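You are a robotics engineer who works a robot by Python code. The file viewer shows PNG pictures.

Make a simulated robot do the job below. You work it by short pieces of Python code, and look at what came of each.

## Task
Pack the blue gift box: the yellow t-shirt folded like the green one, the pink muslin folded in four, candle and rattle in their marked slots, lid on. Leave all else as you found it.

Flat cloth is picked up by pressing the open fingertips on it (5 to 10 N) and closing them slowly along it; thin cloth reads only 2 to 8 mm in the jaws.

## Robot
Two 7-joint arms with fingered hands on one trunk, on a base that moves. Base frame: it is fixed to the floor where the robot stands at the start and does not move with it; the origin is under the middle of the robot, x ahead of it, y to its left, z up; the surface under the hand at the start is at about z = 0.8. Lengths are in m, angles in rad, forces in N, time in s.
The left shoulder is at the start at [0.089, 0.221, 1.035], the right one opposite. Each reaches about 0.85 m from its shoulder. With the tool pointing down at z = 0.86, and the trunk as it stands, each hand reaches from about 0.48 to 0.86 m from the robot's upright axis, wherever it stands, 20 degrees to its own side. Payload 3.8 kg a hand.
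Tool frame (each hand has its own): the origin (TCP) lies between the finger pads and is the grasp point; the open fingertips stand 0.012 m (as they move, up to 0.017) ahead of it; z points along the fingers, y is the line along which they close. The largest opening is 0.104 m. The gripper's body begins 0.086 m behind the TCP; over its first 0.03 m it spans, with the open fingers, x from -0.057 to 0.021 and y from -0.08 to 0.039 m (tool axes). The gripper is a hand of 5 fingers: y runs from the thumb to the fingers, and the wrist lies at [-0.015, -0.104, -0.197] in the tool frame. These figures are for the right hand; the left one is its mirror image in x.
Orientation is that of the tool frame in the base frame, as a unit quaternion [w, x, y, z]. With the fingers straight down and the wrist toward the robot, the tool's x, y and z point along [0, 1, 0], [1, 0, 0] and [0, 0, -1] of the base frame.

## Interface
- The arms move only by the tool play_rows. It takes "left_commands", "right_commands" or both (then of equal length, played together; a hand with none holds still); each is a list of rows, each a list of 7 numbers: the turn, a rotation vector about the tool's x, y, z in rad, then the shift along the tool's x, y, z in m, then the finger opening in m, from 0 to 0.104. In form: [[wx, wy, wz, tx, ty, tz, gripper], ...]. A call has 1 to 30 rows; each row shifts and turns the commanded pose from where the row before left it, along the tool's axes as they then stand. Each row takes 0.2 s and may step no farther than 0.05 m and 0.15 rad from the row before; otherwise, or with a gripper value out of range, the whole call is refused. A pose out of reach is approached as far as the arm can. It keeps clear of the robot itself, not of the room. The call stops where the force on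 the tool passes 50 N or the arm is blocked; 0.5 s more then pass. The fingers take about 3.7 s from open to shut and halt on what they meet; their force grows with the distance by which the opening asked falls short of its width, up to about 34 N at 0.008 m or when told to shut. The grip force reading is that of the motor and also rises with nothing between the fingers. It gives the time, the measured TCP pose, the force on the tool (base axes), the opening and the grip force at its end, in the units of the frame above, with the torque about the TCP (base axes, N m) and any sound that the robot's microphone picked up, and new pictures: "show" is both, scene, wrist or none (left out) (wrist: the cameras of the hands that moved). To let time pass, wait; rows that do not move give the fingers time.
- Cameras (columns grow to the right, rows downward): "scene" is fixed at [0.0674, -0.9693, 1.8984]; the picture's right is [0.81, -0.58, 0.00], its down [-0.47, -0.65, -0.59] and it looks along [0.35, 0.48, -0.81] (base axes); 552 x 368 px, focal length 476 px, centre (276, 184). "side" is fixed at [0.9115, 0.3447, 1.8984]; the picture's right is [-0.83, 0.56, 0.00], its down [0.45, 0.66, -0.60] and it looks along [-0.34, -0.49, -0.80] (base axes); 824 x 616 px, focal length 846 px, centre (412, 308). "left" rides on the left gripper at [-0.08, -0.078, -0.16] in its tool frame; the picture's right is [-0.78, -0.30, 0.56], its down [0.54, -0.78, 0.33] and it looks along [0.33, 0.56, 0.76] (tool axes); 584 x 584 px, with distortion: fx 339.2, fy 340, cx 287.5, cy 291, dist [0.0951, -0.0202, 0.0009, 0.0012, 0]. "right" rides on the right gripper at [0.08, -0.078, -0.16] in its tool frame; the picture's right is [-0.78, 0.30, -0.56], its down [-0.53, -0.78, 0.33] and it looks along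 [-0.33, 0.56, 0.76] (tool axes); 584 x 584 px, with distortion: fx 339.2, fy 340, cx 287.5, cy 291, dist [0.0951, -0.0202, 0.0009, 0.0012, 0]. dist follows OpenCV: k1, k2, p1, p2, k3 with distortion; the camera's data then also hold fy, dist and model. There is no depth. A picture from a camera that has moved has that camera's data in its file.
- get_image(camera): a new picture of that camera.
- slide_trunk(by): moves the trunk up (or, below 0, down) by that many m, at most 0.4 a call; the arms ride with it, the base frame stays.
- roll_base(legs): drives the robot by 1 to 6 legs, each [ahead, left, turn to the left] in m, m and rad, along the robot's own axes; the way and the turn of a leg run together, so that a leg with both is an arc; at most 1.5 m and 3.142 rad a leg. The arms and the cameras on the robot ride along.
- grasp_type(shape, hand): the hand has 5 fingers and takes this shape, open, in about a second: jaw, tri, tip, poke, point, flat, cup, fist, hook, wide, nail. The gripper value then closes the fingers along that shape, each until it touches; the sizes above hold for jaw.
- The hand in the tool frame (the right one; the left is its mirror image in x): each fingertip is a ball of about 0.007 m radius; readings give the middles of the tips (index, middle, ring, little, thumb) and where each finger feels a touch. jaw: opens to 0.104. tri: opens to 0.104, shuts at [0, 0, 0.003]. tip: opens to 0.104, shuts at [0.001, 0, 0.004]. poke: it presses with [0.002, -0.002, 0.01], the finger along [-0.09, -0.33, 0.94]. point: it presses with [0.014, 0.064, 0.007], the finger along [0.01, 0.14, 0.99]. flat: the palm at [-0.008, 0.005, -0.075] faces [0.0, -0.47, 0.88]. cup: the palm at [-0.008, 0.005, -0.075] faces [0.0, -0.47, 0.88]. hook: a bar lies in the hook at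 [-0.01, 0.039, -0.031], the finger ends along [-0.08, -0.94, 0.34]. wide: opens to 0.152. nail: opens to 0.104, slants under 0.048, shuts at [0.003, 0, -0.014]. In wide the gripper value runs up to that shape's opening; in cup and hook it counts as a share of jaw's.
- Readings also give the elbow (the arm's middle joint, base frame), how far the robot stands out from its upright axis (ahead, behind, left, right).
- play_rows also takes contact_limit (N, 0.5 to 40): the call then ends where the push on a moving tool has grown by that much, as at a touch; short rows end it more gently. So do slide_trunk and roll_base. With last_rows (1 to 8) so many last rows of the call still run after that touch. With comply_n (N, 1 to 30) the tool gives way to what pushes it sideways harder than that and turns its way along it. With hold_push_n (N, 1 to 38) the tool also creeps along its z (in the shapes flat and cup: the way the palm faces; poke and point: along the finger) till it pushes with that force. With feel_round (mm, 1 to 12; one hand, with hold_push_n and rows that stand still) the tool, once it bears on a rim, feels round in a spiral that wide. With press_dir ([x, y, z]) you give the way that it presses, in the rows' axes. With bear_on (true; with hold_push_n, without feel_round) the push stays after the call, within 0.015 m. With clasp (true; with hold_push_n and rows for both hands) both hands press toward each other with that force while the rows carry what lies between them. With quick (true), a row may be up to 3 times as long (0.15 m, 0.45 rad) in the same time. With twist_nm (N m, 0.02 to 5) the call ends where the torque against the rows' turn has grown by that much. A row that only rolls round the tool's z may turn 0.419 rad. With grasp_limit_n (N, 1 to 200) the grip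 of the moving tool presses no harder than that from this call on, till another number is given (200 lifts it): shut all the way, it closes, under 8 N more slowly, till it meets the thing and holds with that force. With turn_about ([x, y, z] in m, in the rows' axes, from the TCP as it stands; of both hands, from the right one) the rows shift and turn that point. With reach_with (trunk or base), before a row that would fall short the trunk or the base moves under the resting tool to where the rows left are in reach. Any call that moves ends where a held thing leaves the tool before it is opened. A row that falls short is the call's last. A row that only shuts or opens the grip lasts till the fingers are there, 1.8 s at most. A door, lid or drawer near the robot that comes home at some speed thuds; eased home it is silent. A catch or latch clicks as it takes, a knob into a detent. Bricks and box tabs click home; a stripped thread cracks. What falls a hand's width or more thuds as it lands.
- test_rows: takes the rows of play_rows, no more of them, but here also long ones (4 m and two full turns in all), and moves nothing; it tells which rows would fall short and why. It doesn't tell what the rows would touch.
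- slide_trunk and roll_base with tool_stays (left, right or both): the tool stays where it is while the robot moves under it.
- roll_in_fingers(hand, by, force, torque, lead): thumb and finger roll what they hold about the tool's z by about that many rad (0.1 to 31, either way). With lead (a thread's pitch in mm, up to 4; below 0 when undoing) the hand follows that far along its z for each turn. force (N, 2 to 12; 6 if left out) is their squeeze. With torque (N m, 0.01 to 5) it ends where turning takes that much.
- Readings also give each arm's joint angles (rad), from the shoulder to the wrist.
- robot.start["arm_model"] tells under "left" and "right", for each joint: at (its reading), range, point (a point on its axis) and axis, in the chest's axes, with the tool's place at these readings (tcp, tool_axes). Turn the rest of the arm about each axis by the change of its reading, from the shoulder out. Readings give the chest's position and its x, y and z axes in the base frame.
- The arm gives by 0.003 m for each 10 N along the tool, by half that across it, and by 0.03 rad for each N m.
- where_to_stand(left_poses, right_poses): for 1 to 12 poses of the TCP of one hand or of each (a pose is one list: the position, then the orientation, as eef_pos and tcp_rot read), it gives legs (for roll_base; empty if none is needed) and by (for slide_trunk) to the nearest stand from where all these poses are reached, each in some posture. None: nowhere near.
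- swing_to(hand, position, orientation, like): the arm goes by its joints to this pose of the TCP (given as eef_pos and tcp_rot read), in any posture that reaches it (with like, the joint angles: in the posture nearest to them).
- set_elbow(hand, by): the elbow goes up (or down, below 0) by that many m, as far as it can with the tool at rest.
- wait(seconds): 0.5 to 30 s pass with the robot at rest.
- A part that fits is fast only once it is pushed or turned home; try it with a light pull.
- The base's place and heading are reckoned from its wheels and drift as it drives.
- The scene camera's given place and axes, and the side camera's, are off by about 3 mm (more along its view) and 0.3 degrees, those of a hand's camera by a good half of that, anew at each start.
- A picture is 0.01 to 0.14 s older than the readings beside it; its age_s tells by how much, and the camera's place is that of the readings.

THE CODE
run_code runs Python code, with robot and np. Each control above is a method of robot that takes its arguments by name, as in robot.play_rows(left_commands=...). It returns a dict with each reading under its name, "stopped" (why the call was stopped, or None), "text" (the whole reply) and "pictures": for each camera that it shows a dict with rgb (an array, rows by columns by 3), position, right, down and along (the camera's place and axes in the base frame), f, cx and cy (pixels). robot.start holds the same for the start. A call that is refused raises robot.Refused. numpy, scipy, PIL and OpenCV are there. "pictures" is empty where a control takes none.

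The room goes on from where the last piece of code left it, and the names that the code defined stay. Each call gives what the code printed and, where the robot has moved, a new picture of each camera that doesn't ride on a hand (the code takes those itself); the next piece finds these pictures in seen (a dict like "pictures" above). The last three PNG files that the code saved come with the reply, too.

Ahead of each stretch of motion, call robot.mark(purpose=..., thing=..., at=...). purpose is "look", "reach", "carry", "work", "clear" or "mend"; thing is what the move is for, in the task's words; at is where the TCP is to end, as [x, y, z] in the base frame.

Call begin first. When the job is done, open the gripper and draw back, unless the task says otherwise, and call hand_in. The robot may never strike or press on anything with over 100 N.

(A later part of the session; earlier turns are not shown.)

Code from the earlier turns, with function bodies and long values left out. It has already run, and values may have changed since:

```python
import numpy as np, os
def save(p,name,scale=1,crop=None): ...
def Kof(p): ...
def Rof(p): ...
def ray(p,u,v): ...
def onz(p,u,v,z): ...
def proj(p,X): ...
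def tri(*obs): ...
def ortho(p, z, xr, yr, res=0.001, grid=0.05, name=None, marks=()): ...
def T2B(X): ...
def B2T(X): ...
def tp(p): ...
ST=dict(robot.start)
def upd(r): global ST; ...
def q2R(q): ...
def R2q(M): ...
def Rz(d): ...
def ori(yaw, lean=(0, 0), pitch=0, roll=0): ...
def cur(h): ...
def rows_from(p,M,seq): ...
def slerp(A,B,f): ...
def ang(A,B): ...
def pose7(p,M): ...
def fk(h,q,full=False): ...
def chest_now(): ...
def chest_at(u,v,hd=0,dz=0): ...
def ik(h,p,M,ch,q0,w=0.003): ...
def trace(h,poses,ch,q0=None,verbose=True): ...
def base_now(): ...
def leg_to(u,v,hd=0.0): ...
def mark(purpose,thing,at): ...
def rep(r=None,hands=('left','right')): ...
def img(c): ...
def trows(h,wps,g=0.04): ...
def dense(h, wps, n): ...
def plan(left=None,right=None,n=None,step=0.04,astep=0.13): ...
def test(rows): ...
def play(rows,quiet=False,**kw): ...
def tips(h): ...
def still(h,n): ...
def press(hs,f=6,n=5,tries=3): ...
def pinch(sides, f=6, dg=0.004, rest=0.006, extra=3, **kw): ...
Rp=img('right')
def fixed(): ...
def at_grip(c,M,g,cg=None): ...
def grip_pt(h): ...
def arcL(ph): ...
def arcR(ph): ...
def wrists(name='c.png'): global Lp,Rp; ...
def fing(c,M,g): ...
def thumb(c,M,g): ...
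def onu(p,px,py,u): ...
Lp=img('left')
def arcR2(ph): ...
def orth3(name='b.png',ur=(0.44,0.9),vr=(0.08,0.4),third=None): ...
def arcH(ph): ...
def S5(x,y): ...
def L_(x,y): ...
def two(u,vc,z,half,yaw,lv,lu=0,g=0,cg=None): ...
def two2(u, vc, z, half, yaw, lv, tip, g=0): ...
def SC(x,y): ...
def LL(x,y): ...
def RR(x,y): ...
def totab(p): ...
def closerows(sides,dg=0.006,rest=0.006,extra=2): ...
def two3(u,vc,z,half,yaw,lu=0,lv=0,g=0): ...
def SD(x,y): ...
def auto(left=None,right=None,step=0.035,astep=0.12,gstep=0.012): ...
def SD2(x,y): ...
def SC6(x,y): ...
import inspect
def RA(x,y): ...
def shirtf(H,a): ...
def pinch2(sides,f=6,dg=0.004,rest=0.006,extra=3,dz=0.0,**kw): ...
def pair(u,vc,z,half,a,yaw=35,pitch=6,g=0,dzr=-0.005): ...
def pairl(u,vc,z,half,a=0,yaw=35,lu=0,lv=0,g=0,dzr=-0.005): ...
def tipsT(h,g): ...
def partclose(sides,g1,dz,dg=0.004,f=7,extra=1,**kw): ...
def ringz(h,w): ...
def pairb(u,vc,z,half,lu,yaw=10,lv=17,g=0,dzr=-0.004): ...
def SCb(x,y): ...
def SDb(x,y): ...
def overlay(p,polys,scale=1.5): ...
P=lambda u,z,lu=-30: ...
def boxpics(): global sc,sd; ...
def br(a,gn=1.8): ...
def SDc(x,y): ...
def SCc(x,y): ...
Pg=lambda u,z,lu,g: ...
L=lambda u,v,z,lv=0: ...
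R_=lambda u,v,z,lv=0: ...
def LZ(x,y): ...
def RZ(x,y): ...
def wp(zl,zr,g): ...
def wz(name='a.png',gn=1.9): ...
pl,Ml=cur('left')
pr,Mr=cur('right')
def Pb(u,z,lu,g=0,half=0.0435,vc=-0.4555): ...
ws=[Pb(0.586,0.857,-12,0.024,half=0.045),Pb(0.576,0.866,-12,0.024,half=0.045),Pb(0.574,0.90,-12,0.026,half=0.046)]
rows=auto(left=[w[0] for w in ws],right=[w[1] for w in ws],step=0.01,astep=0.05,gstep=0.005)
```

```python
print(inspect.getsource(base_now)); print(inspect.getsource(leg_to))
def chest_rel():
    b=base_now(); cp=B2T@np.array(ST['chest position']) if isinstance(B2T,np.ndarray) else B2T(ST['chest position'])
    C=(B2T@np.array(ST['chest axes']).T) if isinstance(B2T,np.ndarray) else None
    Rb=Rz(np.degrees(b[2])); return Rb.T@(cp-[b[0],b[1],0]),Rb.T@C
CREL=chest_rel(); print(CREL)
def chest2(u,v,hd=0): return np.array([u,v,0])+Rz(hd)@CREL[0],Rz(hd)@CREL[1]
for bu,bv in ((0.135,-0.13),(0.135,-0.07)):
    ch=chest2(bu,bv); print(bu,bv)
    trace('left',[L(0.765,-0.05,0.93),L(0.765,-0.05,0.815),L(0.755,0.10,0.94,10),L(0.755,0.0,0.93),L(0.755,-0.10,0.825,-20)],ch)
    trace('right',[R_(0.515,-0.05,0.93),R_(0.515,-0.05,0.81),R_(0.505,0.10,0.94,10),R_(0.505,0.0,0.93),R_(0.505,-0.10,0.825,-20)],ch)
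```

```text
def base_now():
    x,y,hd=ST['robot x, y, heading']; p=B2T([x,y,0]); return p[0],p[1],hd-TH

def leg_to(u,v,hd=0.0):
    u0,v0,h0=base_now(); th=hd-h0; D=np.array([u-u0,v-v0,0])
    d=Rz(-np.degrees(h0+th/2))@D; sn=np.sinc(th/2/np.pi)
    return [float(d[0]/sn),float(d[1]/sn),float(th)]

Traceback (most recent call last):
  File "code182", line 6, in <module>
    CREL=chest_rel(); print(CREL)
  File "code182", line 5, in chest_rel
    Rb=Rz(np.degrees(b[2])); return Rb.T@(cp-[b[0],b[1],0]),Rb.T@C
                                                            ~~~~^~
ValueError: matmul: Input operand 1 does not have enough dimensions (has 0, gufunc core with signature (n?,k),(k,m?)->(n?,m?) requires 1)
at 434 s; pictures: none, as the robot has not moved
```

```python
def chest_rel():
    b=base_now(); cp=B2T(ST['chest position']); C=np.array([B2T(x) for x in ST['chest axes']]).T
    Rb=Rz(np.degrees(b[2])); return Rb.T@(cp-[b[0],b[1],0]),Rb.T@C
CREL=chest_rel(); print(CREL)
def chest2(u,v,hd=0): return np.array([u,v,0])+Rz(hd)@CREL[0],Rz(hd)@CREL[1]
for bu,bv in ((0.135,-0.13),(0.135,-0.07)):
    ch=chest2(bu,bv); print(bu,bv)
    trace('left',[L(0.765,-0.05,0.93),L(0.765,-0.05,0.815),L(0.755,0.10,0.94,10),L(0.755,0.0,0.93),L(0.755,-0.10,0.825,-20)],ch)
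    trace('right',[R_(0.515,-0.05,0.93),R_(0.515,-0.05,0.81),R_(0.505,0.10,0.94,10),R_(0.505,0.0,0.93),R_(0.505,-0.10,0.825,-20)],ch)
```

```text
(array([ 0.0107, -0.003 ,  1.1548]), array([[ 0.9904,  0.001 ,  0.1379],
       [-0.001 ,  1.    , -0.0002],
       [-0.1379,  0.0001,  0.9904]]))
0.135 -0.13
left [ 0.765 -0.05   0.93 ] err 0.0001 0.000 q [ 1.3   0.35 -0.8   1.03  1.39 -1.41 -0.85] elb [0.45 0.17 1.06] wr [0.75 0.05 1.13]
left [ 0.765 -0.05   0.815] err 0.0000 0.000 q [ 1.16  0.3  -0.83  0.9   1.37 -1.24 -1.01] elb [0.44 0.15 1.02] wr [0.75 0.05 1.01]
left [0.755 0.1   0.94 ] err 0.0000 0.000 q [ 1.23  0.6  -0.62  0.96  1.62 -1.54 -1.13] elb [0.42 0.24 1.05] wr [0.74 0.24 1.12]
left [0.755 0.    0.93 ] err 0.0000 0.000 q [ 1.25  0.47 -0.76  1.11  1.43 -1.46 -0.88] elb [0.44 0.2  1.05] wr [0.74 0.1  1.13]
left [ 0.755 -0.1    0.825] err 0.0000 0.000 q [ 1.3   0.13 -1.05  0.86  1.1  -1.34 -0.74] elb [0.46 0.1  1.05] wr [ 0.74 -0.07  1.05]
right [ 0.515 -0.05   0.93 ] err 0.0000 0.000 q [ 1.01  0.36 -0.96  2.01  1.1  -1.43 -0.07] elb [ 0.41 -0.43  0.98] wr [ 0.51 -0.16  1.13]
right [ 0.515 -0.05   0.81 ] err 0.0000 0.000 q [ 0.83  0.41 -1.09  1.91  0.95 -1.19 -0.21] elb [ 0.37 -0.45  0.94] wr [ 0.51 -0.16  1.01]
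right [0.505 0.1   0.94 ] err 0.0000 0.000 q [ 1.22 -0.21 -1.13  1.48  0.94 -1.54  0.03] elb [ 0.44 -0.27  1.03] wr [0.5  0.03 1.15]
right [0.505 0.    0.93 ] err 0.0000 0.000 q [ 1.01  0.19 -1.    1.93  0.99 -1.46 -0.03] elb [ 0.42 -0.38  0.97] wr [ 0.5  -0.11  1.13]
right [ 0.505 -0.1    0.825] err 0.0000 0.000 q [ 0.5   0.66 -0.79  2.06  1.27 -0.93 -0.58] elb [ 0.29 -0.52  0.93] wr [ 0.5  -0.27  0.97]
0.135 -0.07
left [ 0.765 -0.05   0.93 ] err 0.0001 0.000 q [ 1.33  0.23 -0.84  0.98  1.34 -1.37 -0.78] elb [0.46 0.19 1.06] wr [0.75 0.05 1.13]
left [ 0.765 -0.05   0.815] err 0.0000 0.000 q [ 1.19  0.18 -0.87  0.83  1.32 -1.2  -0.95] elb [0.45 0.18 1.02] wr [0.75 0.05 1.01]
left [0.755 0.1   0.94 ] err 0.0000 0.000 q [ 1.2   0.53 -0.64  1.06  1.58 -1.47 -1.01] elb [0.42 0.28 1.04] wr [0.74 0.24 1.12]
left [0.755 0.    0.93 ] err 0.0000 0.000 q [ 1.27  0.36 -0.8   1.1   1.37 -1.41 -0.8 ] elb [0.45 0.23 1.05] wr [0.74 0.1  1.13]
left [ 0.755 -0.1    0.825] err 0.0001 0.000 q [ 1.36 -0.07 -1.08  0.65  1.09 -1.28 -0.74] elb [0.46 0.1  1.06] wr [ 0.74 -0.07  1.05]
right [ 0.515 -0.05   0.93 ] err 0.0000 0.000 q [ 0.96  0.54 -0.88  2.12  1.2  -1.42 -0.15] elb [ 0.39 -0.43  0.98] wr [ 0.51 -0.16  1.13]
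right [ 0.515 -0.05   0.81 ] err 0.0000 0.000 q [ 0.76  0.59 -1.    2.01  1.04 -1.19 -0.3 ] elb [ 0.35 -0.44  0.95] wr [ 0.51 -0.16  1.01]
right [0.505 0.1   0.94 ] err 0.0000 0.000 q [ 1.17 -0.02 -1.09  1.7   0.98 -1.59  0.04] elb [ 0.44 -0.26  1.01] wr [0.5  0.03 1.15]
right [0.505 0.    0.93 ] err 0.0000 0.000 q [ 0.96  0.37 -0.92  2.07  1.08 -1.47 -0.08] elb [ 0.4  -0.38  0.97] wr [ 0.5  -0.11  1.13]
right [ 0.505 -0.1    0.825] err 0.0000 0.000 q [ 0.38  0.78 -0.63  2.09  1.44 -0.96 -0.73] elb [ 0.26 -0.49  0.94] wr [ 0.5  -0.27  0.97]
at 434 s; pictures: none, as the robot has not moved
```

```python
g=0.036
mark('reach','pink muslin (left corners)',[0.64,-0.05,0.93])
MLm=ori(-75); MRm=ori(80)
rows=auto(left=[(np.array([0.60,-0.40,0.935]),ori(-38,lean=(-6,5)),g),(np.array([0.68,-0.38,0.935]),ori(-62),g),(np.array([0.718,-0.375,0.925]),MLm,g)],
          right=[(np.array([0.555,-0.495,0.935]),ori(32,lean=(-6,-5)),g),(np.array([0.50,-0.44,0.935]),ori(60),g),(np.array([0.472,-0.375,0.925]),MRm,g)])
if test(rows):
    play(rows)
    r=upd(robot.roll_base(legs=[leg_to(0.135,-0.125,np.radians(-1.0))])); rep(r,['left','right']); print(base_now(), r['stopped'])
wrists(); boxpics()
```

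```text
rows 9 | every row is in reach
left p [ 0.718  -0.3759  0.9253] z [-0. -0. -1.] y [ 0.26 -0.97  0.  ] F [-0.1 -0.5 -0.3] open 0.0348 gf 0.1 q [ 1.31  0.37 -0.86  1.06  1.42 -1.38 -0.81] elb [ 0.41 -0.14  1.06]
right p [ 0.472  -0.375   0.9241] z [ 0. -0. -1.] y [ 0.17  0.98 -0.  ] F [-0.2 -0.2  0.4] open 0.0354 gf 0.2 q [ 1.    0.38 -0.96  2.02  1.11 -1.42 -0.1 ] elb [ 0.36 -0.76  0.98]
  > t: 436.6
  > left joints allow a turn about the tool's z of: [0.524, -2.793]
  > right joints allow a turn about the tool's z of: [1.396, -2.967]
left p [ 0.7636 -0.0706  0.9256] z [-0.  0. -1.] y [ 0.24 -0.97 -0.  ] F [-0.2 -0.4 -0.1] open 0.0351 gf 0.0 q [ 1.31  0.36 -0.86  1.05  1.43 -1.38 -0.82] elb [0.46 0.17 1.06]
right p [ 0.5176 -0.0663  0.925 ] z [ 0.  0. -1.] y [0.19 0.98 0.  ] F [-0.2  0.2  0.9] open 0.0354 gf 0.2 q [ 1.    0.38 -0.96  2.02  1.11 -1.43 -0.1 ] elb [ 0.4  -0.44  0.98]
(np.float64(0.133613644259636), np.float64(-0.13000013102939337), np.float64(-0.022188820349139715)) None
at 439 s; pictures: scene, side, c.png, b.png
```

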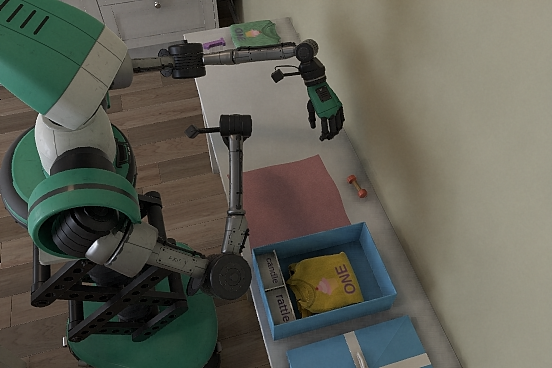

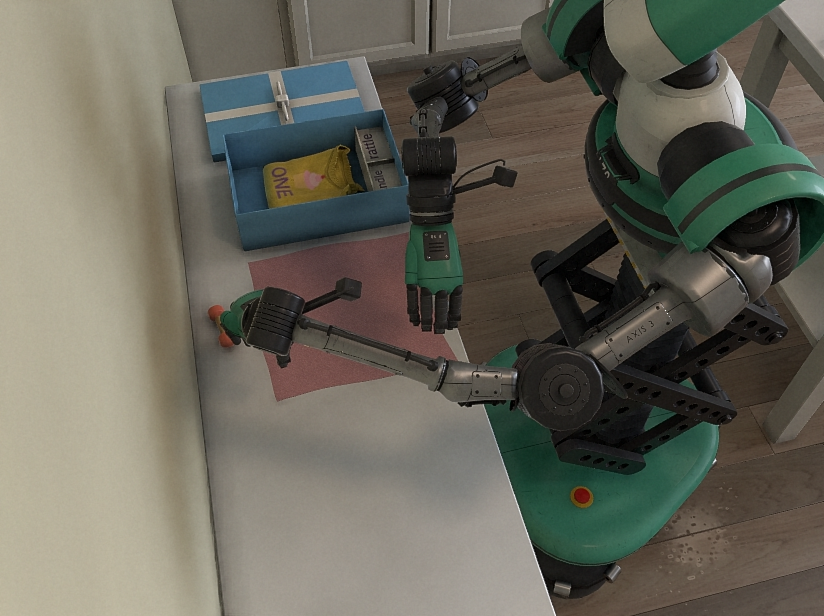

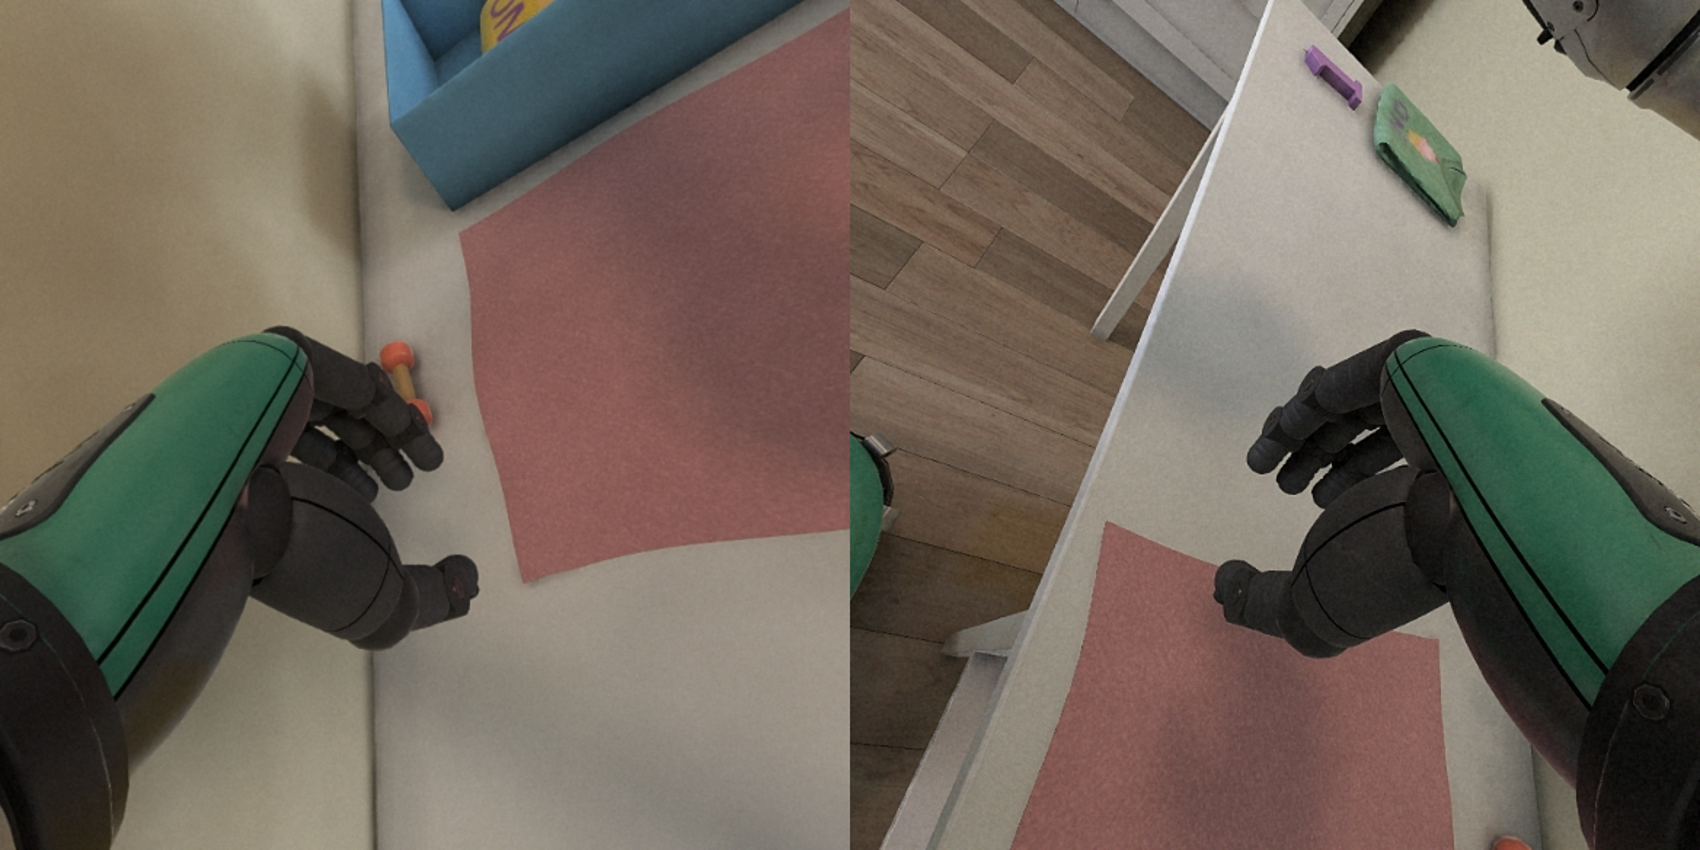

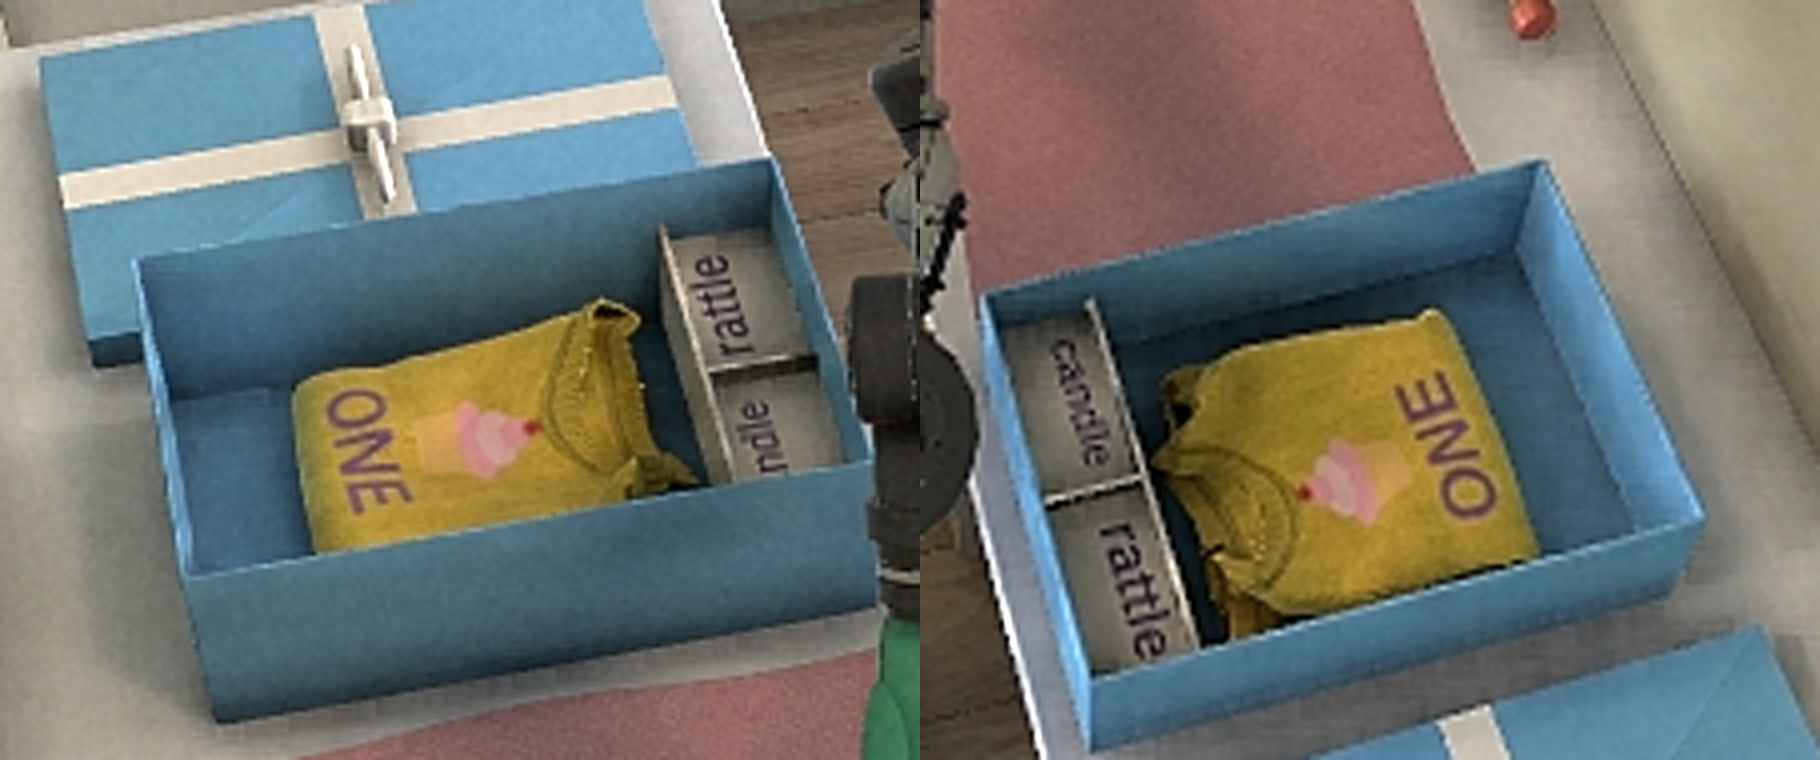

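```python
print('FL by left',onz(*LL(524,582),0.804).round(4),'by right',onz(*RR(1439,640),0.798).round(4),tri(LL(524,582),RR(1439,640)))
print('NL by right',onz(*RR(1105,521),0.798).round(4))
print('FR by left',onz(*LL(459,233),0.804).round(4),'rattle',onz(*LL(397,356),0.817).round(4))
print('edge by right',onz(*RR(1030,610),0.797).round(4),onz(*RR(1170,270),0.797).round(4))
print('shirt R shoulder',tri(SDc(603,298),SCc(1262,600)),'L tip',tri(SDc(697,482),SCc(1152,462)))
a1=ortho(Lp,0.804,(0.66,0.88),(-0.22,0.04),0.0004,grid=0.02,marks=tips('left'))
a2=ortho(Rp,0.798,(0.44,0.66),(-0.16,0.06),0.0004,grid=0.02,marks=tips('right'))
save(np.hstack([a1,a2]),'a.png')
```

```text
FL by left [ 0.7775 -0.0596  0.804 ] by right [ 0.7728 -0.0628  0.798 ] (array([ 0.7827, -0.0614,  0.7902]), [0.0004, 0.0004])
NL by right [ 0.4925 -0.0513  0.798 ]
FR by left [ 0.7745 -0.3385  0.804 ] rattle [ 0.839  -0.2401  0.817 ]
edge by right [ 0.4715 -0.1022  0.797 ] [0.4834 0.1414 0.797 ]
shirt R shoulder (array([ 0.5804, -0.5081,  0.8521]), [0.0015, 0.0015]) L tip (array([ 0.5572, -0.4156,  0.8203]), [0.0028, 0.0028])
at 439 s; pictures: a.png
```

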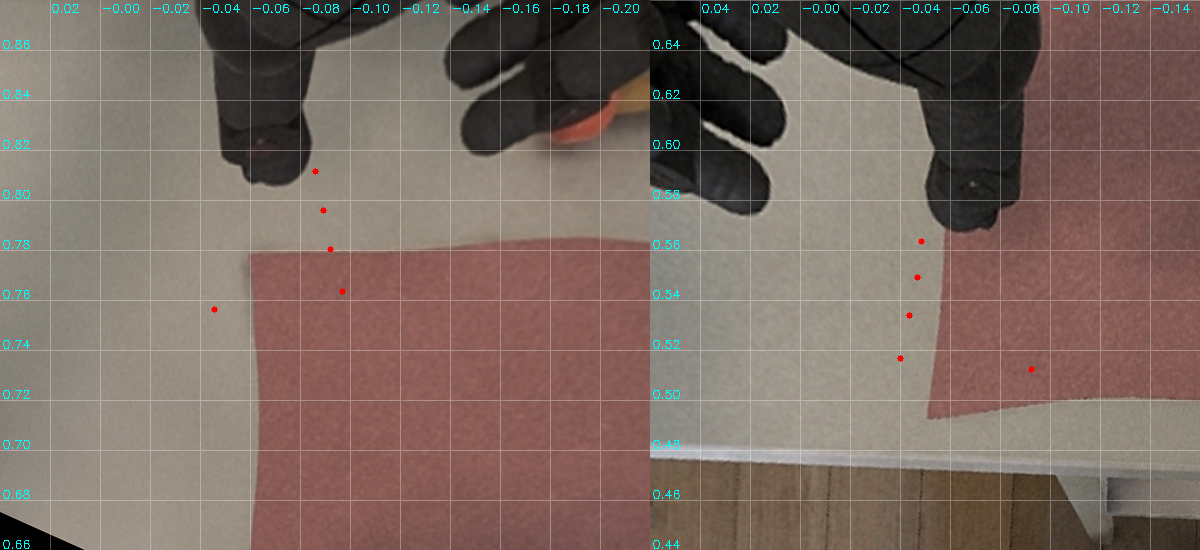

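```python
g=0.032
MLm=ori(-78,pitch=-3); MRm=ori(80,pitch=-2)
wl=fing([0.762,-0.086,0.820],MLm,g); wr=thumb([0.513,-0.079,0.815],MRm,g)
for h,w in (('left',wl),('right',wr)): print(w[0].round(4),(w[0]+tipsT(h,g)@w[1].T).round(4))
mark('reach','pink muslin (left corners)',[0.637,-0.06,0.815])
rows=auto(left=[(wl[0]+[0,0,0.03],MLm,g),wl],right=[(wr[0]+[0,0,0.03],MRm,g),wr],step=0.022)
if test(rows):
    play(rows,quiet=True)
    press(['left','right'],7,5)
for h in ('left','right'): print(np.round(tips(h),4))
print([ (k_,v_) for k_,v_ in ST.items() if 'touch' in k_])
wrists()
```

```text
[ 0.7573 -0.0637  0.8252] [[ 0.7561 -0.0872  0.82  ]
 [ 0.7727 -0.0837  0.819 ]
 [ 0.7892 -0.0815  0.8239]
 [ 0.8042 -0.0801  0.8389]
 [ 0.7523 -0.0401  0.8235]]
[ 0.5172 -0.0553  0.8172] [[ 0.5152 -0.0317  0.8124]
 [ 0.532  -0.0347  0.8114]
 [ 0.5484 -0.0364  0.8163]
 [ 0.5635 -0.0375  0.8313]
 [ 0.513  -0.079   0.815 ]]
rows 5 | every row is in reach
left p [ 0.7573 -0.0617  0.8156] z [-0.    0.04 -1.  ] y [ 0.21 -0.98 -0.04] F [ 0.5 -1.1  7.8] open 0.0322 gf 0.0 q [ 1.17  0.33 -0.89  0.94  1.37 -1.26 -0.99] elb [0.45 0.16 1.02]
right p [ 0.5168 -0.0528  0.8076] z [-0.01 -0.03 -1.  ] y [ 0.17  0.98 -0.03] F [ 0.  -0.1  7.7] open 0.0336 gf 0.1 q [ 0.85  0.38 -1.1   1.87  0.96 -1.22 -0.23] elb [ 0.37 -0.44  0.95]
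[[ 0.7565 -0.0839  0.8121]
 [ 0.7732 -0.0821  0.812 ]
 [ 0.7873 -0.08    0.815 ]
 [ 0.8051 -0.0793  0.8275]
 [ 0.7525 -0.0381  0.8133]]
[[ 0.5146 -0.0298  0.8041]
 [ 0.5318 -0.0323  0.804 ]
 [ 0.5479 -0.0332  0.8066]
 [ 0.5629 -0.0339  0.8194]
 [ 0.513  -0.077   0.8051]]
[('left_touch', [None, None, None, [0.0542, 0.0184, -0.0747], None]), ('right_touch', [[0.0102, 0.0225, 0.0115], None, None, None, None])]
at 442 s; pictures: scene, side, c.png
```

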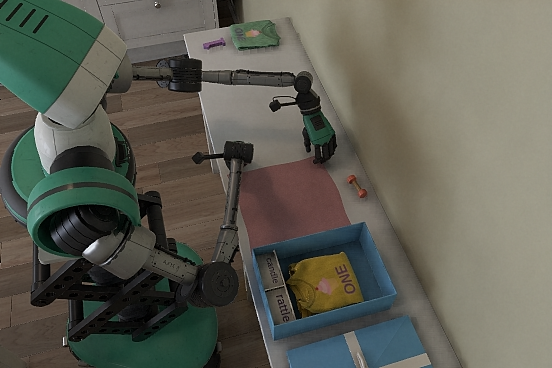

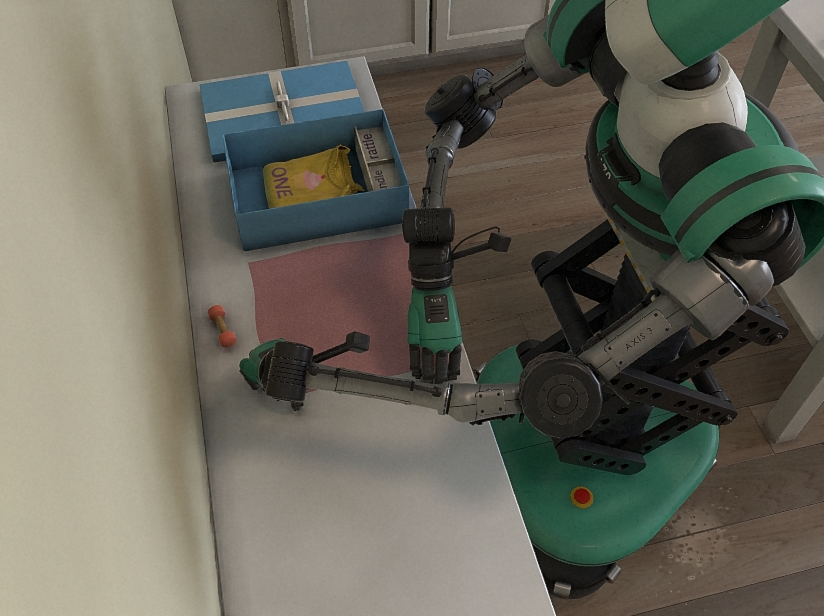

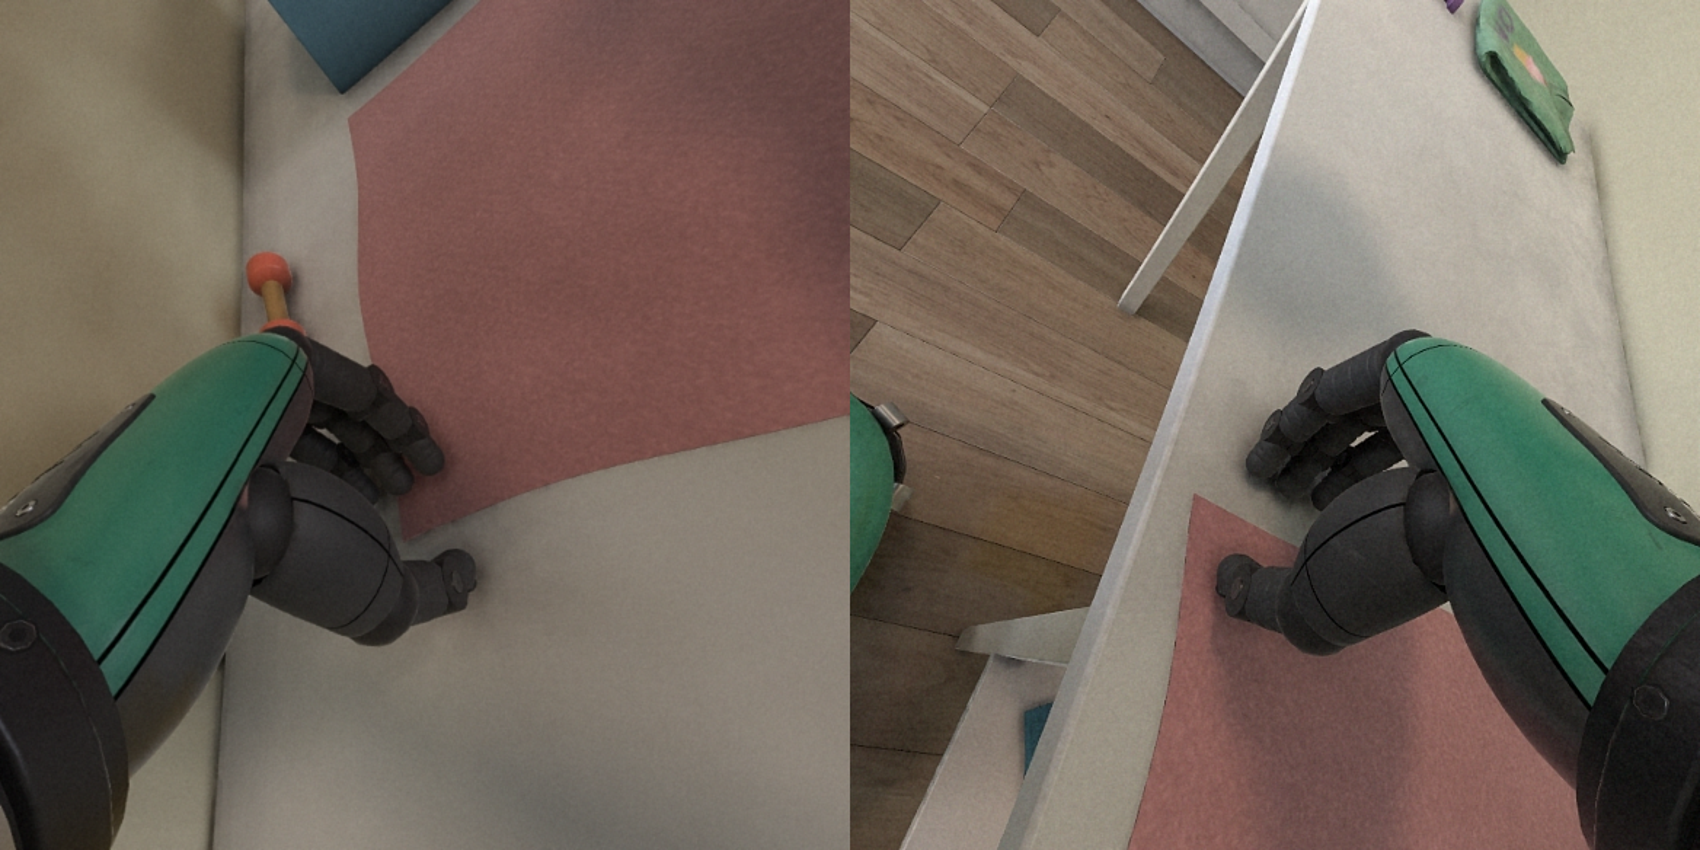

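```python
for k_ in ('left_touch','right_touch'): ST.pop(k_,None)
mark('work','pink muslin (first fold)',[0.637,-0.065,0.84])
pinch2({'left':0.7,'right':-0.7},f=7,dz=0.0005,dg=0.003,rest=0.002,grasp_limit_n=14,extra=4)
for h in ('left','right'): print(np.round(tips(h),4))
pl,Ml=cur('left'); pr,Mr=cur('right')
rows=auto(left=[(pl+[0,0.004,0.028],Ml,0)],right=[(pr+[0,0.004,0.03],Mr,0)],step=0.008)
play(rows)
wrists()
```

```text
STOPPED: stopped in row 11 (right hand): the held thing left the tool; the commanded pose is now the measured one
left p [ 0.7605 -0.072   0.8154] z [-0.    0.05 -1.  ] y [ 0.21 -0.98 -0.05] F [-0.5 -0.3  1.6] open 0.0 gf 13.9 q [ 1.18  0.29 -0.9   0.91  1.36 -1.25 -0.98] elb [0.45 0.15 1.02]
right p [ 0.5149 -0.0626  0.8077] z [-0.01 -0.03 -1.  ] y [ 0.17  0.98 -0.03] F [-0.4  0.6  1.9] open 0.0041 gf 14.1 q [ 0.84  0.42 -1.09  1.9   0.97 -1.22 -0.24] elb [ 0.37 -0.45  0.95]
  > t: 445.4
  > left joints allow a turn about the tool's z of: [0.349, -2.618]
  > right joints allow a turn about the tool's z of: [1.92, -2.967]
  > stopped in row 11 (right hand): the held thing left the tool; the commanded pose is now the measured one
[[ 0.7544 -0.0762  0.8114]
 [ 0.7726 -0.0705  0.8115]
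 [ 0.7876 -0.067   0.8163]
 [ 0.8034 -0.066   0.8279]
 [ 0.7611 -0.0695  0.8125]]
[[ 0.5108 -0.0531  0.8047]
 [ 0.5267 -0.0588  0.8061]
 [ 0.5421 -0.0622  0.808 ]
 [ 0.5571 -0.0632  0.8187]
 [ 0.5146 -0.0621  0.8076]]
left p [ 0.7612 -0.0682  0.8424] z [-0.    0.05 -1.  ] y [ 0.21 -0.98 -0.05] F [-0.1 -0.4 -0.6] open 0.0 gf 2.5 q [ 1.21  0.32 -0.88  0.96  1.36 -1.3  -0.94] elb [0.45 0.15 1.03]
right p [ 0.5153 -0.0584  0.8368] z [-0.01 -0.03 -1.  ] y [ 0.17  0.98 -0.03] F [-0.2  0.2  0.3] open 0.0 gf 3.2 q [ 0.88  0.4  -1.07  1.93  1.   -1.28 -0.2 ] elb [ 0.38 -0.45  0.95]
  > t: 446.9
  > left joints allow a turn about the tool's z of: [0.349, -2.793]
  > right joints allow a turn about the tool's z of: [1.571, -2.967]
at 447 s; pictures: scene, side, c.png
```

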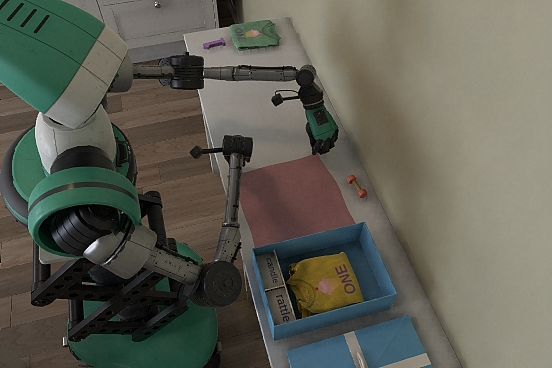

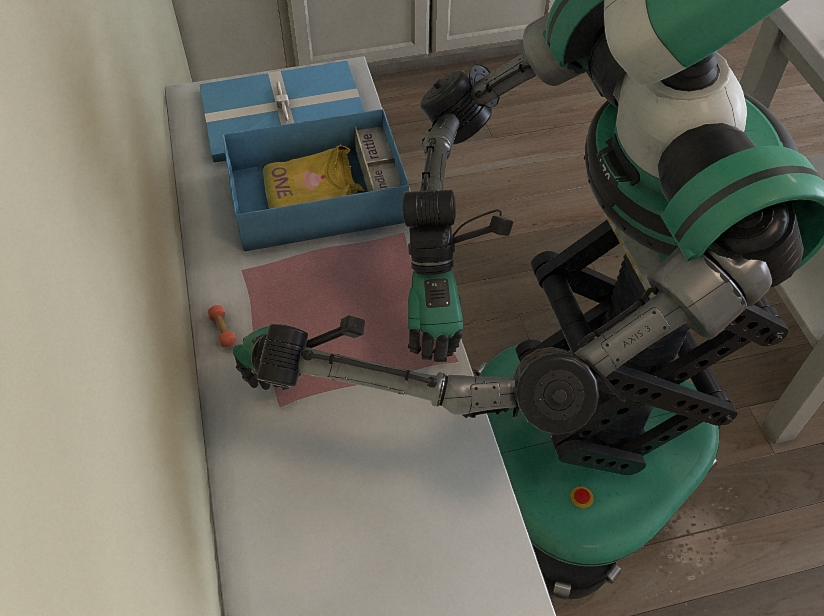

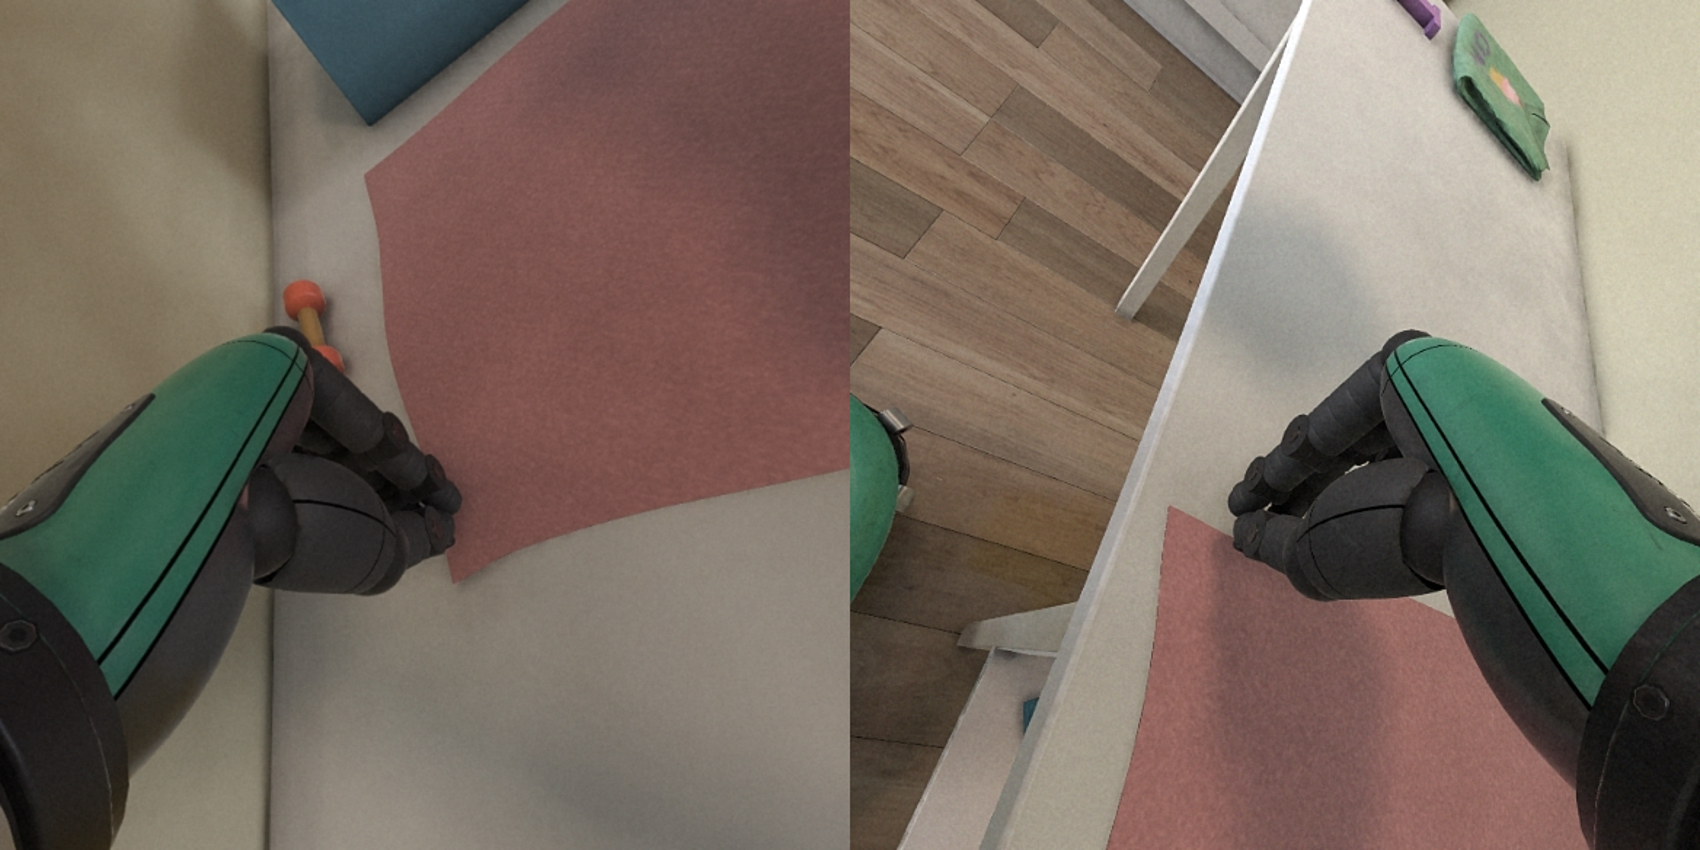

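```python
g=0.055
mark('mend','pink muslin (pinch across the middle)',[0.635,-0.19,0.915])
hd=-2.5
MLm=ori(hd-10,pitch=-1.5); MRm=ori(hd+10,pitch=-1.5)
rows=auto(left=[(np.array([0.745,-0.05,0.885]),ori(-55),0.03),(np.array([0.712,-0.02,0.915]),Rz(1.2)@MLm,g)],
          right=[(np.array([0.56,-0.13,0.89]),ori(55),0.03),(np.array([0.708,-0.22,0.915]),Rz(1.2)@MRm,g)])
if test(rows):
    play(rows)
    r=upd(robot.roll_base(legs=[leg_to(0.06,-0.175,np.radians(-2.5))])); rep(r,['left','right']); print(base_now(), r['stopped'])
wrists()
sc,sd=fixed()
a1=ortho(Lp,0.804,(0.45,0.85),(-0.40,0.0),0.0006,grid=0.05,marks=tips('left'))
a2=ortho(Rp,0.798,(0.45,0.85),(-0.40,0.0),0.0006,grid=0.05,marks=tips('right'))
save(np.hstack([a1,a2]),'a.png')
```

```text
rows 11 | every row is in reach
left p [ 0.7117 -0.0195  0.9152] z [-0.02 -0.   -1.  ] y [ 0.98 -0.19 -0.02] F [ 0.1 -0.6 -0.2] open 0.0536 gf 0.0 q [ 1.05  0.65 -0.85  1.8   0.71 -1.43  0.66] elb [0.4  0.24 1.01]
right p [ 0.7085 -0.2194  0.9154] z [-0.03 -0.   -1.  ] y [ 0.99  0.15 -0.03] F [-0.2  0.2  0.6] open 0.0525 gf 0.2 q [ 1.01  0.45 -0.8   1.74  0.58 -1.52  0.64] elb [ 0.4  -0.47  0.99]
  > t: 450.0
  > left joints allow a turn about the tool's z of: [2.269, -2.443]
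  > right joints allow a turn about the tool's z of: [2.269, -2.094]
left p [ 0.6419 -0.0779  0.9145] z [-0.02  0.   -1.  ] y [ 0.98 -0.22 -0.02] F [ 0.  -0.3 -0.7] open 0.0539 gf 0.0 q [ 1.05  0.65 -0.85  1.79  0.71 -1.43  0.66] elb [0.34 0.19 1.01]
right p [ 0.634  -0.2773  0.9145] z [-0.03 -0.01 -1.  ] y [ 0.99  0.13 -0.03] F [-0.2  0.2  0.3] open 0.0528 gf 0.0 q [ 1.01  0.46 -0.8   1.74  0.58 -1.52  0.64] elb [ 0.32 -0.52  0.99]
(np.float64(0.061804340865731534), np.float64(-0.17587195185745927), np.float64(-0.05018882034913974)) None
at 452 s; pictures: scene, side, c.png, a.png
```

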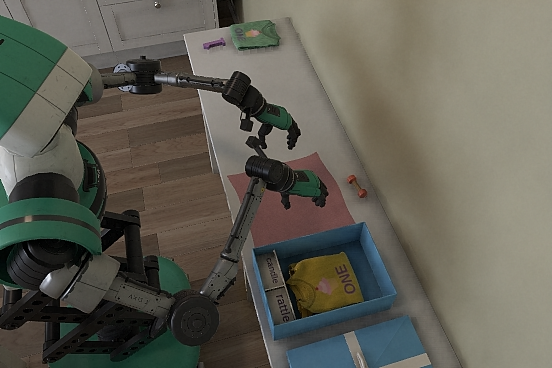

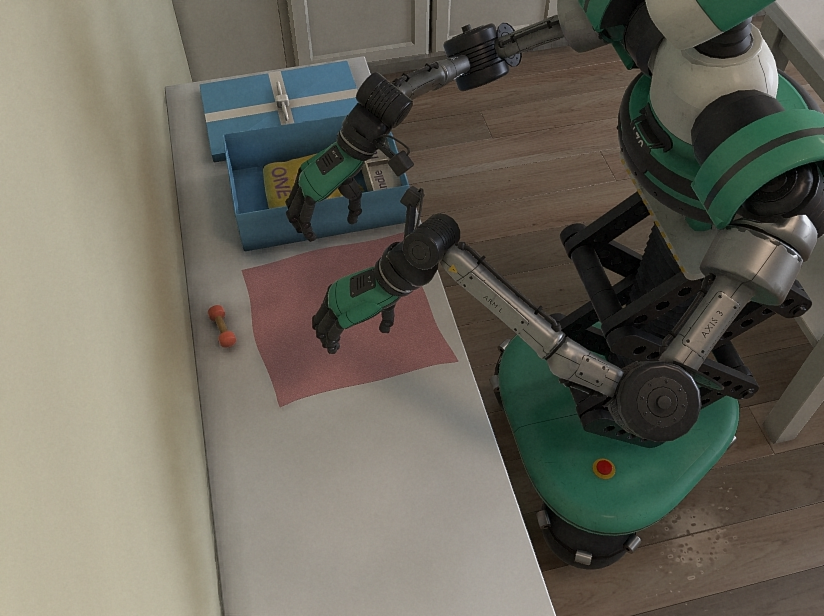

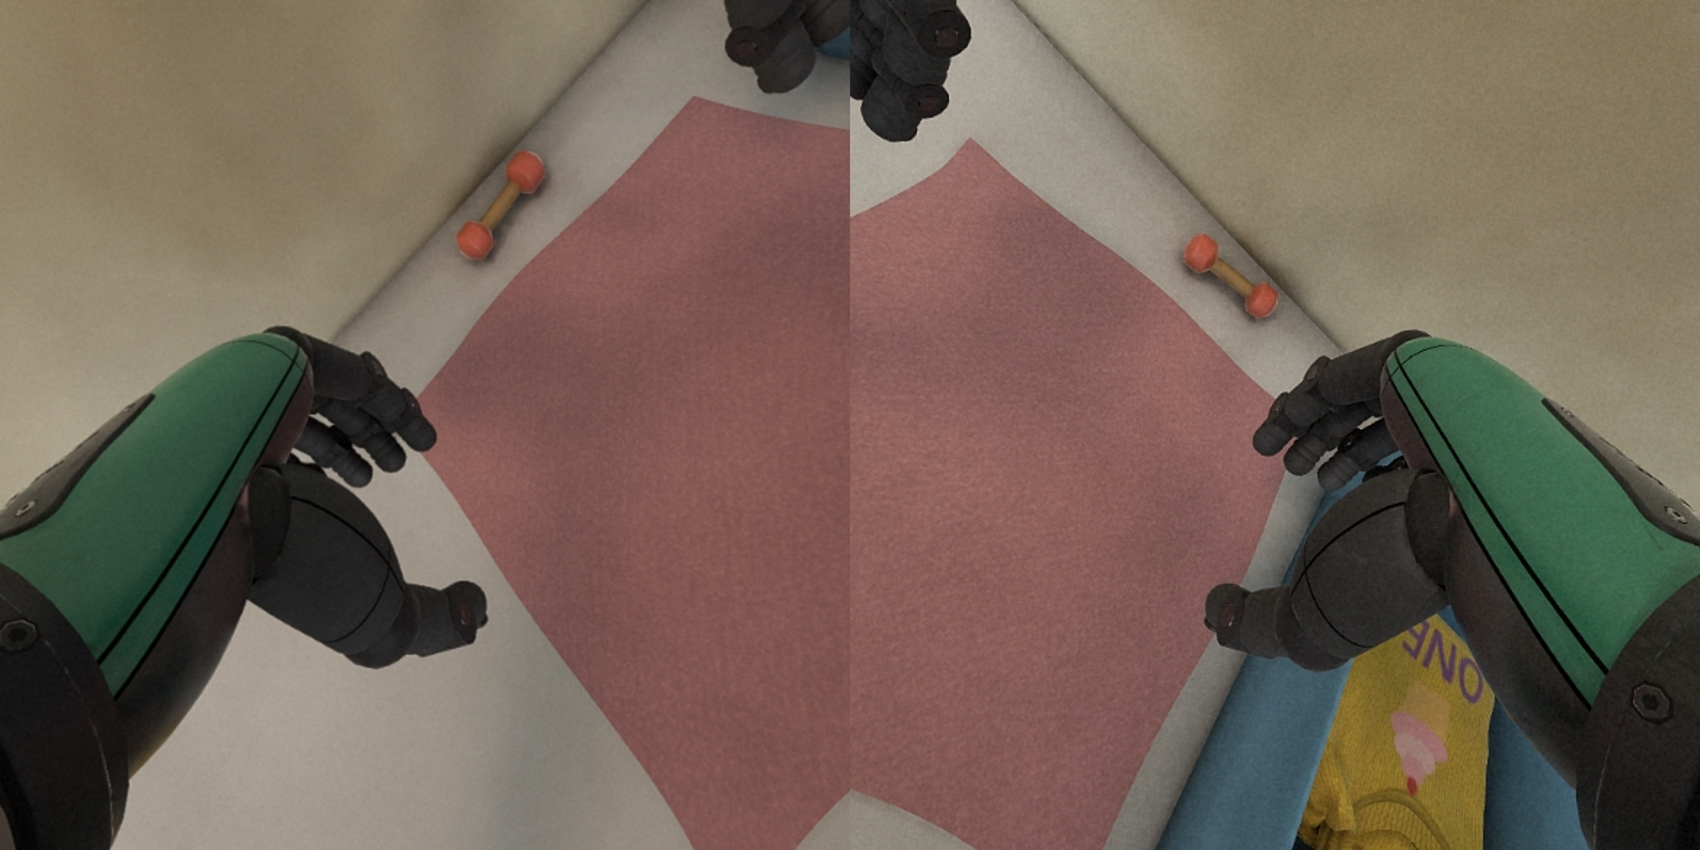

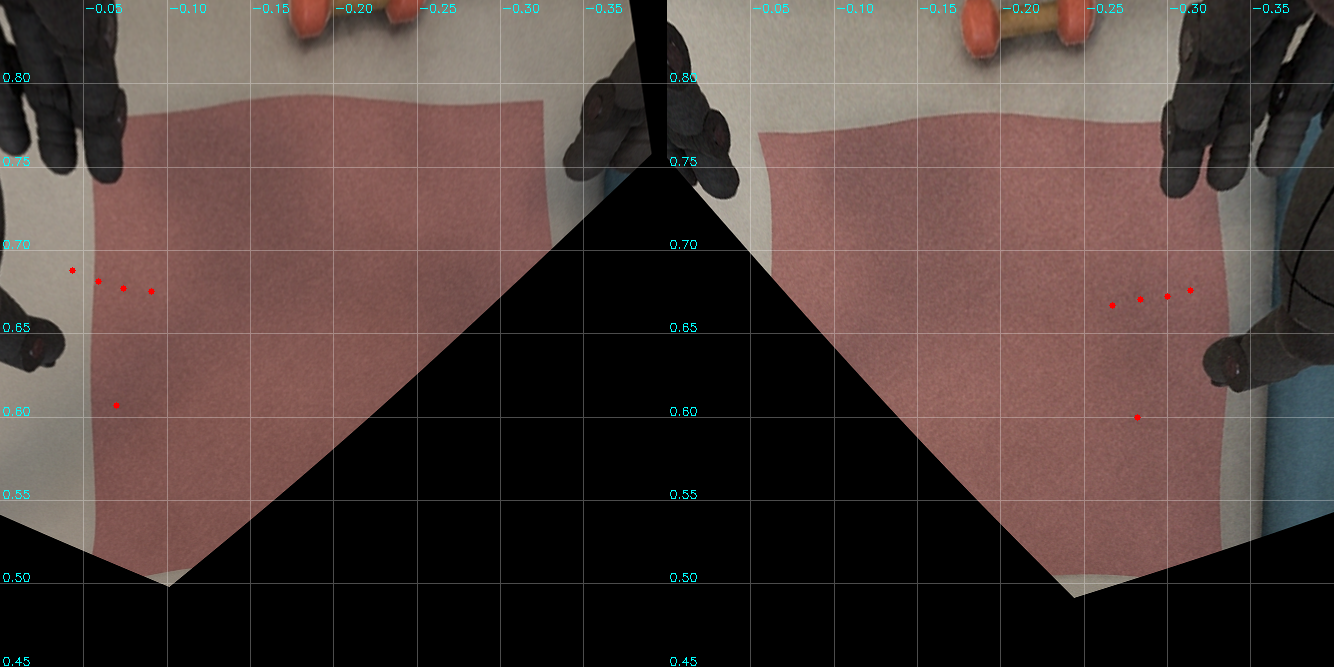

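```python
MLm=ori(-11,pitch=-1.5); MRm=ori(9,pitch=-1.5)
wl=(np.array([0.643,-0.086,0.821]),MLm,g); wr=(np.array([0.642,-0.297,0.814]),MRm,g)
rows=auto(left=[(wl[0]+[0,0,0.03],MLm,g),wl],right=[(wr[0]+[0,0,0.03],MRm,g),wr],step=0.022)
if test(rows):
    play(rows,quiet=True)
    press(['left','right'],8,4)
    for h in ('left','right'): print(np.round(tips(h),4))
    mark('work','pink muslin (first fold)',[0.642,-0.19,0.812])
    r=pinch2({'left':0,'right':0},f=8,dz=0.0,dg=0.003,rest=0.002,grasp_limit_n=14,extra=3)
for h in ('left','right'): print(np.round(tips(h),4))
wrists()
```

```text
rows 5 | every row is in reach
left p [ 0.6423 -0.0862  0.8152] z [-0.01  0.   -1.  ] y [ 0.98 -0.19 -0.01] F [-0.6  0.6  7.2] open 0.0551 gf 0.1 q [ 0.9   0.61 -0.93  1.7   0.54 -1.23  0.71] elb [0.32 0.18 0.98]
right p [ 0.6412 -0.2968  0.8065] z [-0.02  0.   -1.  ] y [ 0.99  0.15 -0.02] F [-0.1 -0.4  8.4] open 0.0531 gf 0.2 q [ 0.84  0.49 -0.83  1.62  0.49 -1.24  0.58] elb [ 0.28 -0.52  0.96]
[[ 0.6764 -0.0982  0.8101]
 [ 0.6774 -0.0829  0.8124]
 [ 0.6815 -0.0662  0.8151]
 [ 0.6876 -0.0504  0.8268]
 [ 0.6074 -0.0789  0.8123]]
[[ 0.6737 -0.2858  0.8023]
 [ 0.6768 -0.302   0.8029]
 [ 0.6801 -0.3185  0.8055]
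 [ 0.6841 -0.3328  0.8177]
 [ 0.607  -0.3036  0.8044]]
left p [ 0.6427 -0.0865  0.815 ] z [-0.01 -0.   -1.  ] y [ 0.98 -0.19 -0.01] F [ 1.  -1.1  8.6] open 0.0 gf 14.1 q [ 0.9   0.6  -0.92  1.69  0.55 -1.24  0.71] elb [0.32 0.18 0.98]
right p [ 0.6408 -0.295   0.8063] z [-0.02  0.   -1.  ] y [ 0.99  0.16 -0.02] F [-0.7  2.1  8. ] open 0.0049 gf 14.3 q [ 0.84  0.49 -0.83  1.62  0.49 -1.24  0.58] elb [ 0.28 -0.52  0.96]
  > t: 463.9
  > left_mean force: [0.2, -1.66, 7.85]
  > right_mean force: [0.85, 1.2, 7.94]
  > left joints allow a turn about the tool's z of: [1.92, -2.269]
  > right joints allow a turn about the tool's z of: [2.094, -1.745]
[[ 0.644  -0.0951  0.8097]
 [ 0.6433 -0.0735  0.8109]
 [ 0.6476 -0.0593  0.8149]
 [ 0.6524 -0.0451  0.8263]
 [ 0.6428 -0.0855  0.8123]]
[[ 0.6502 -0.2874  0.802 ]
 [ 0.6498 -0.3045  0.8035]
 [ 0.6498 -0.321   0.8049]
 [ 0.6535 -0.3357  0.818 ]
 [ 0.6377 -0.295   0.8055]]
at 464 s; pictures: scene, side, c.png
```

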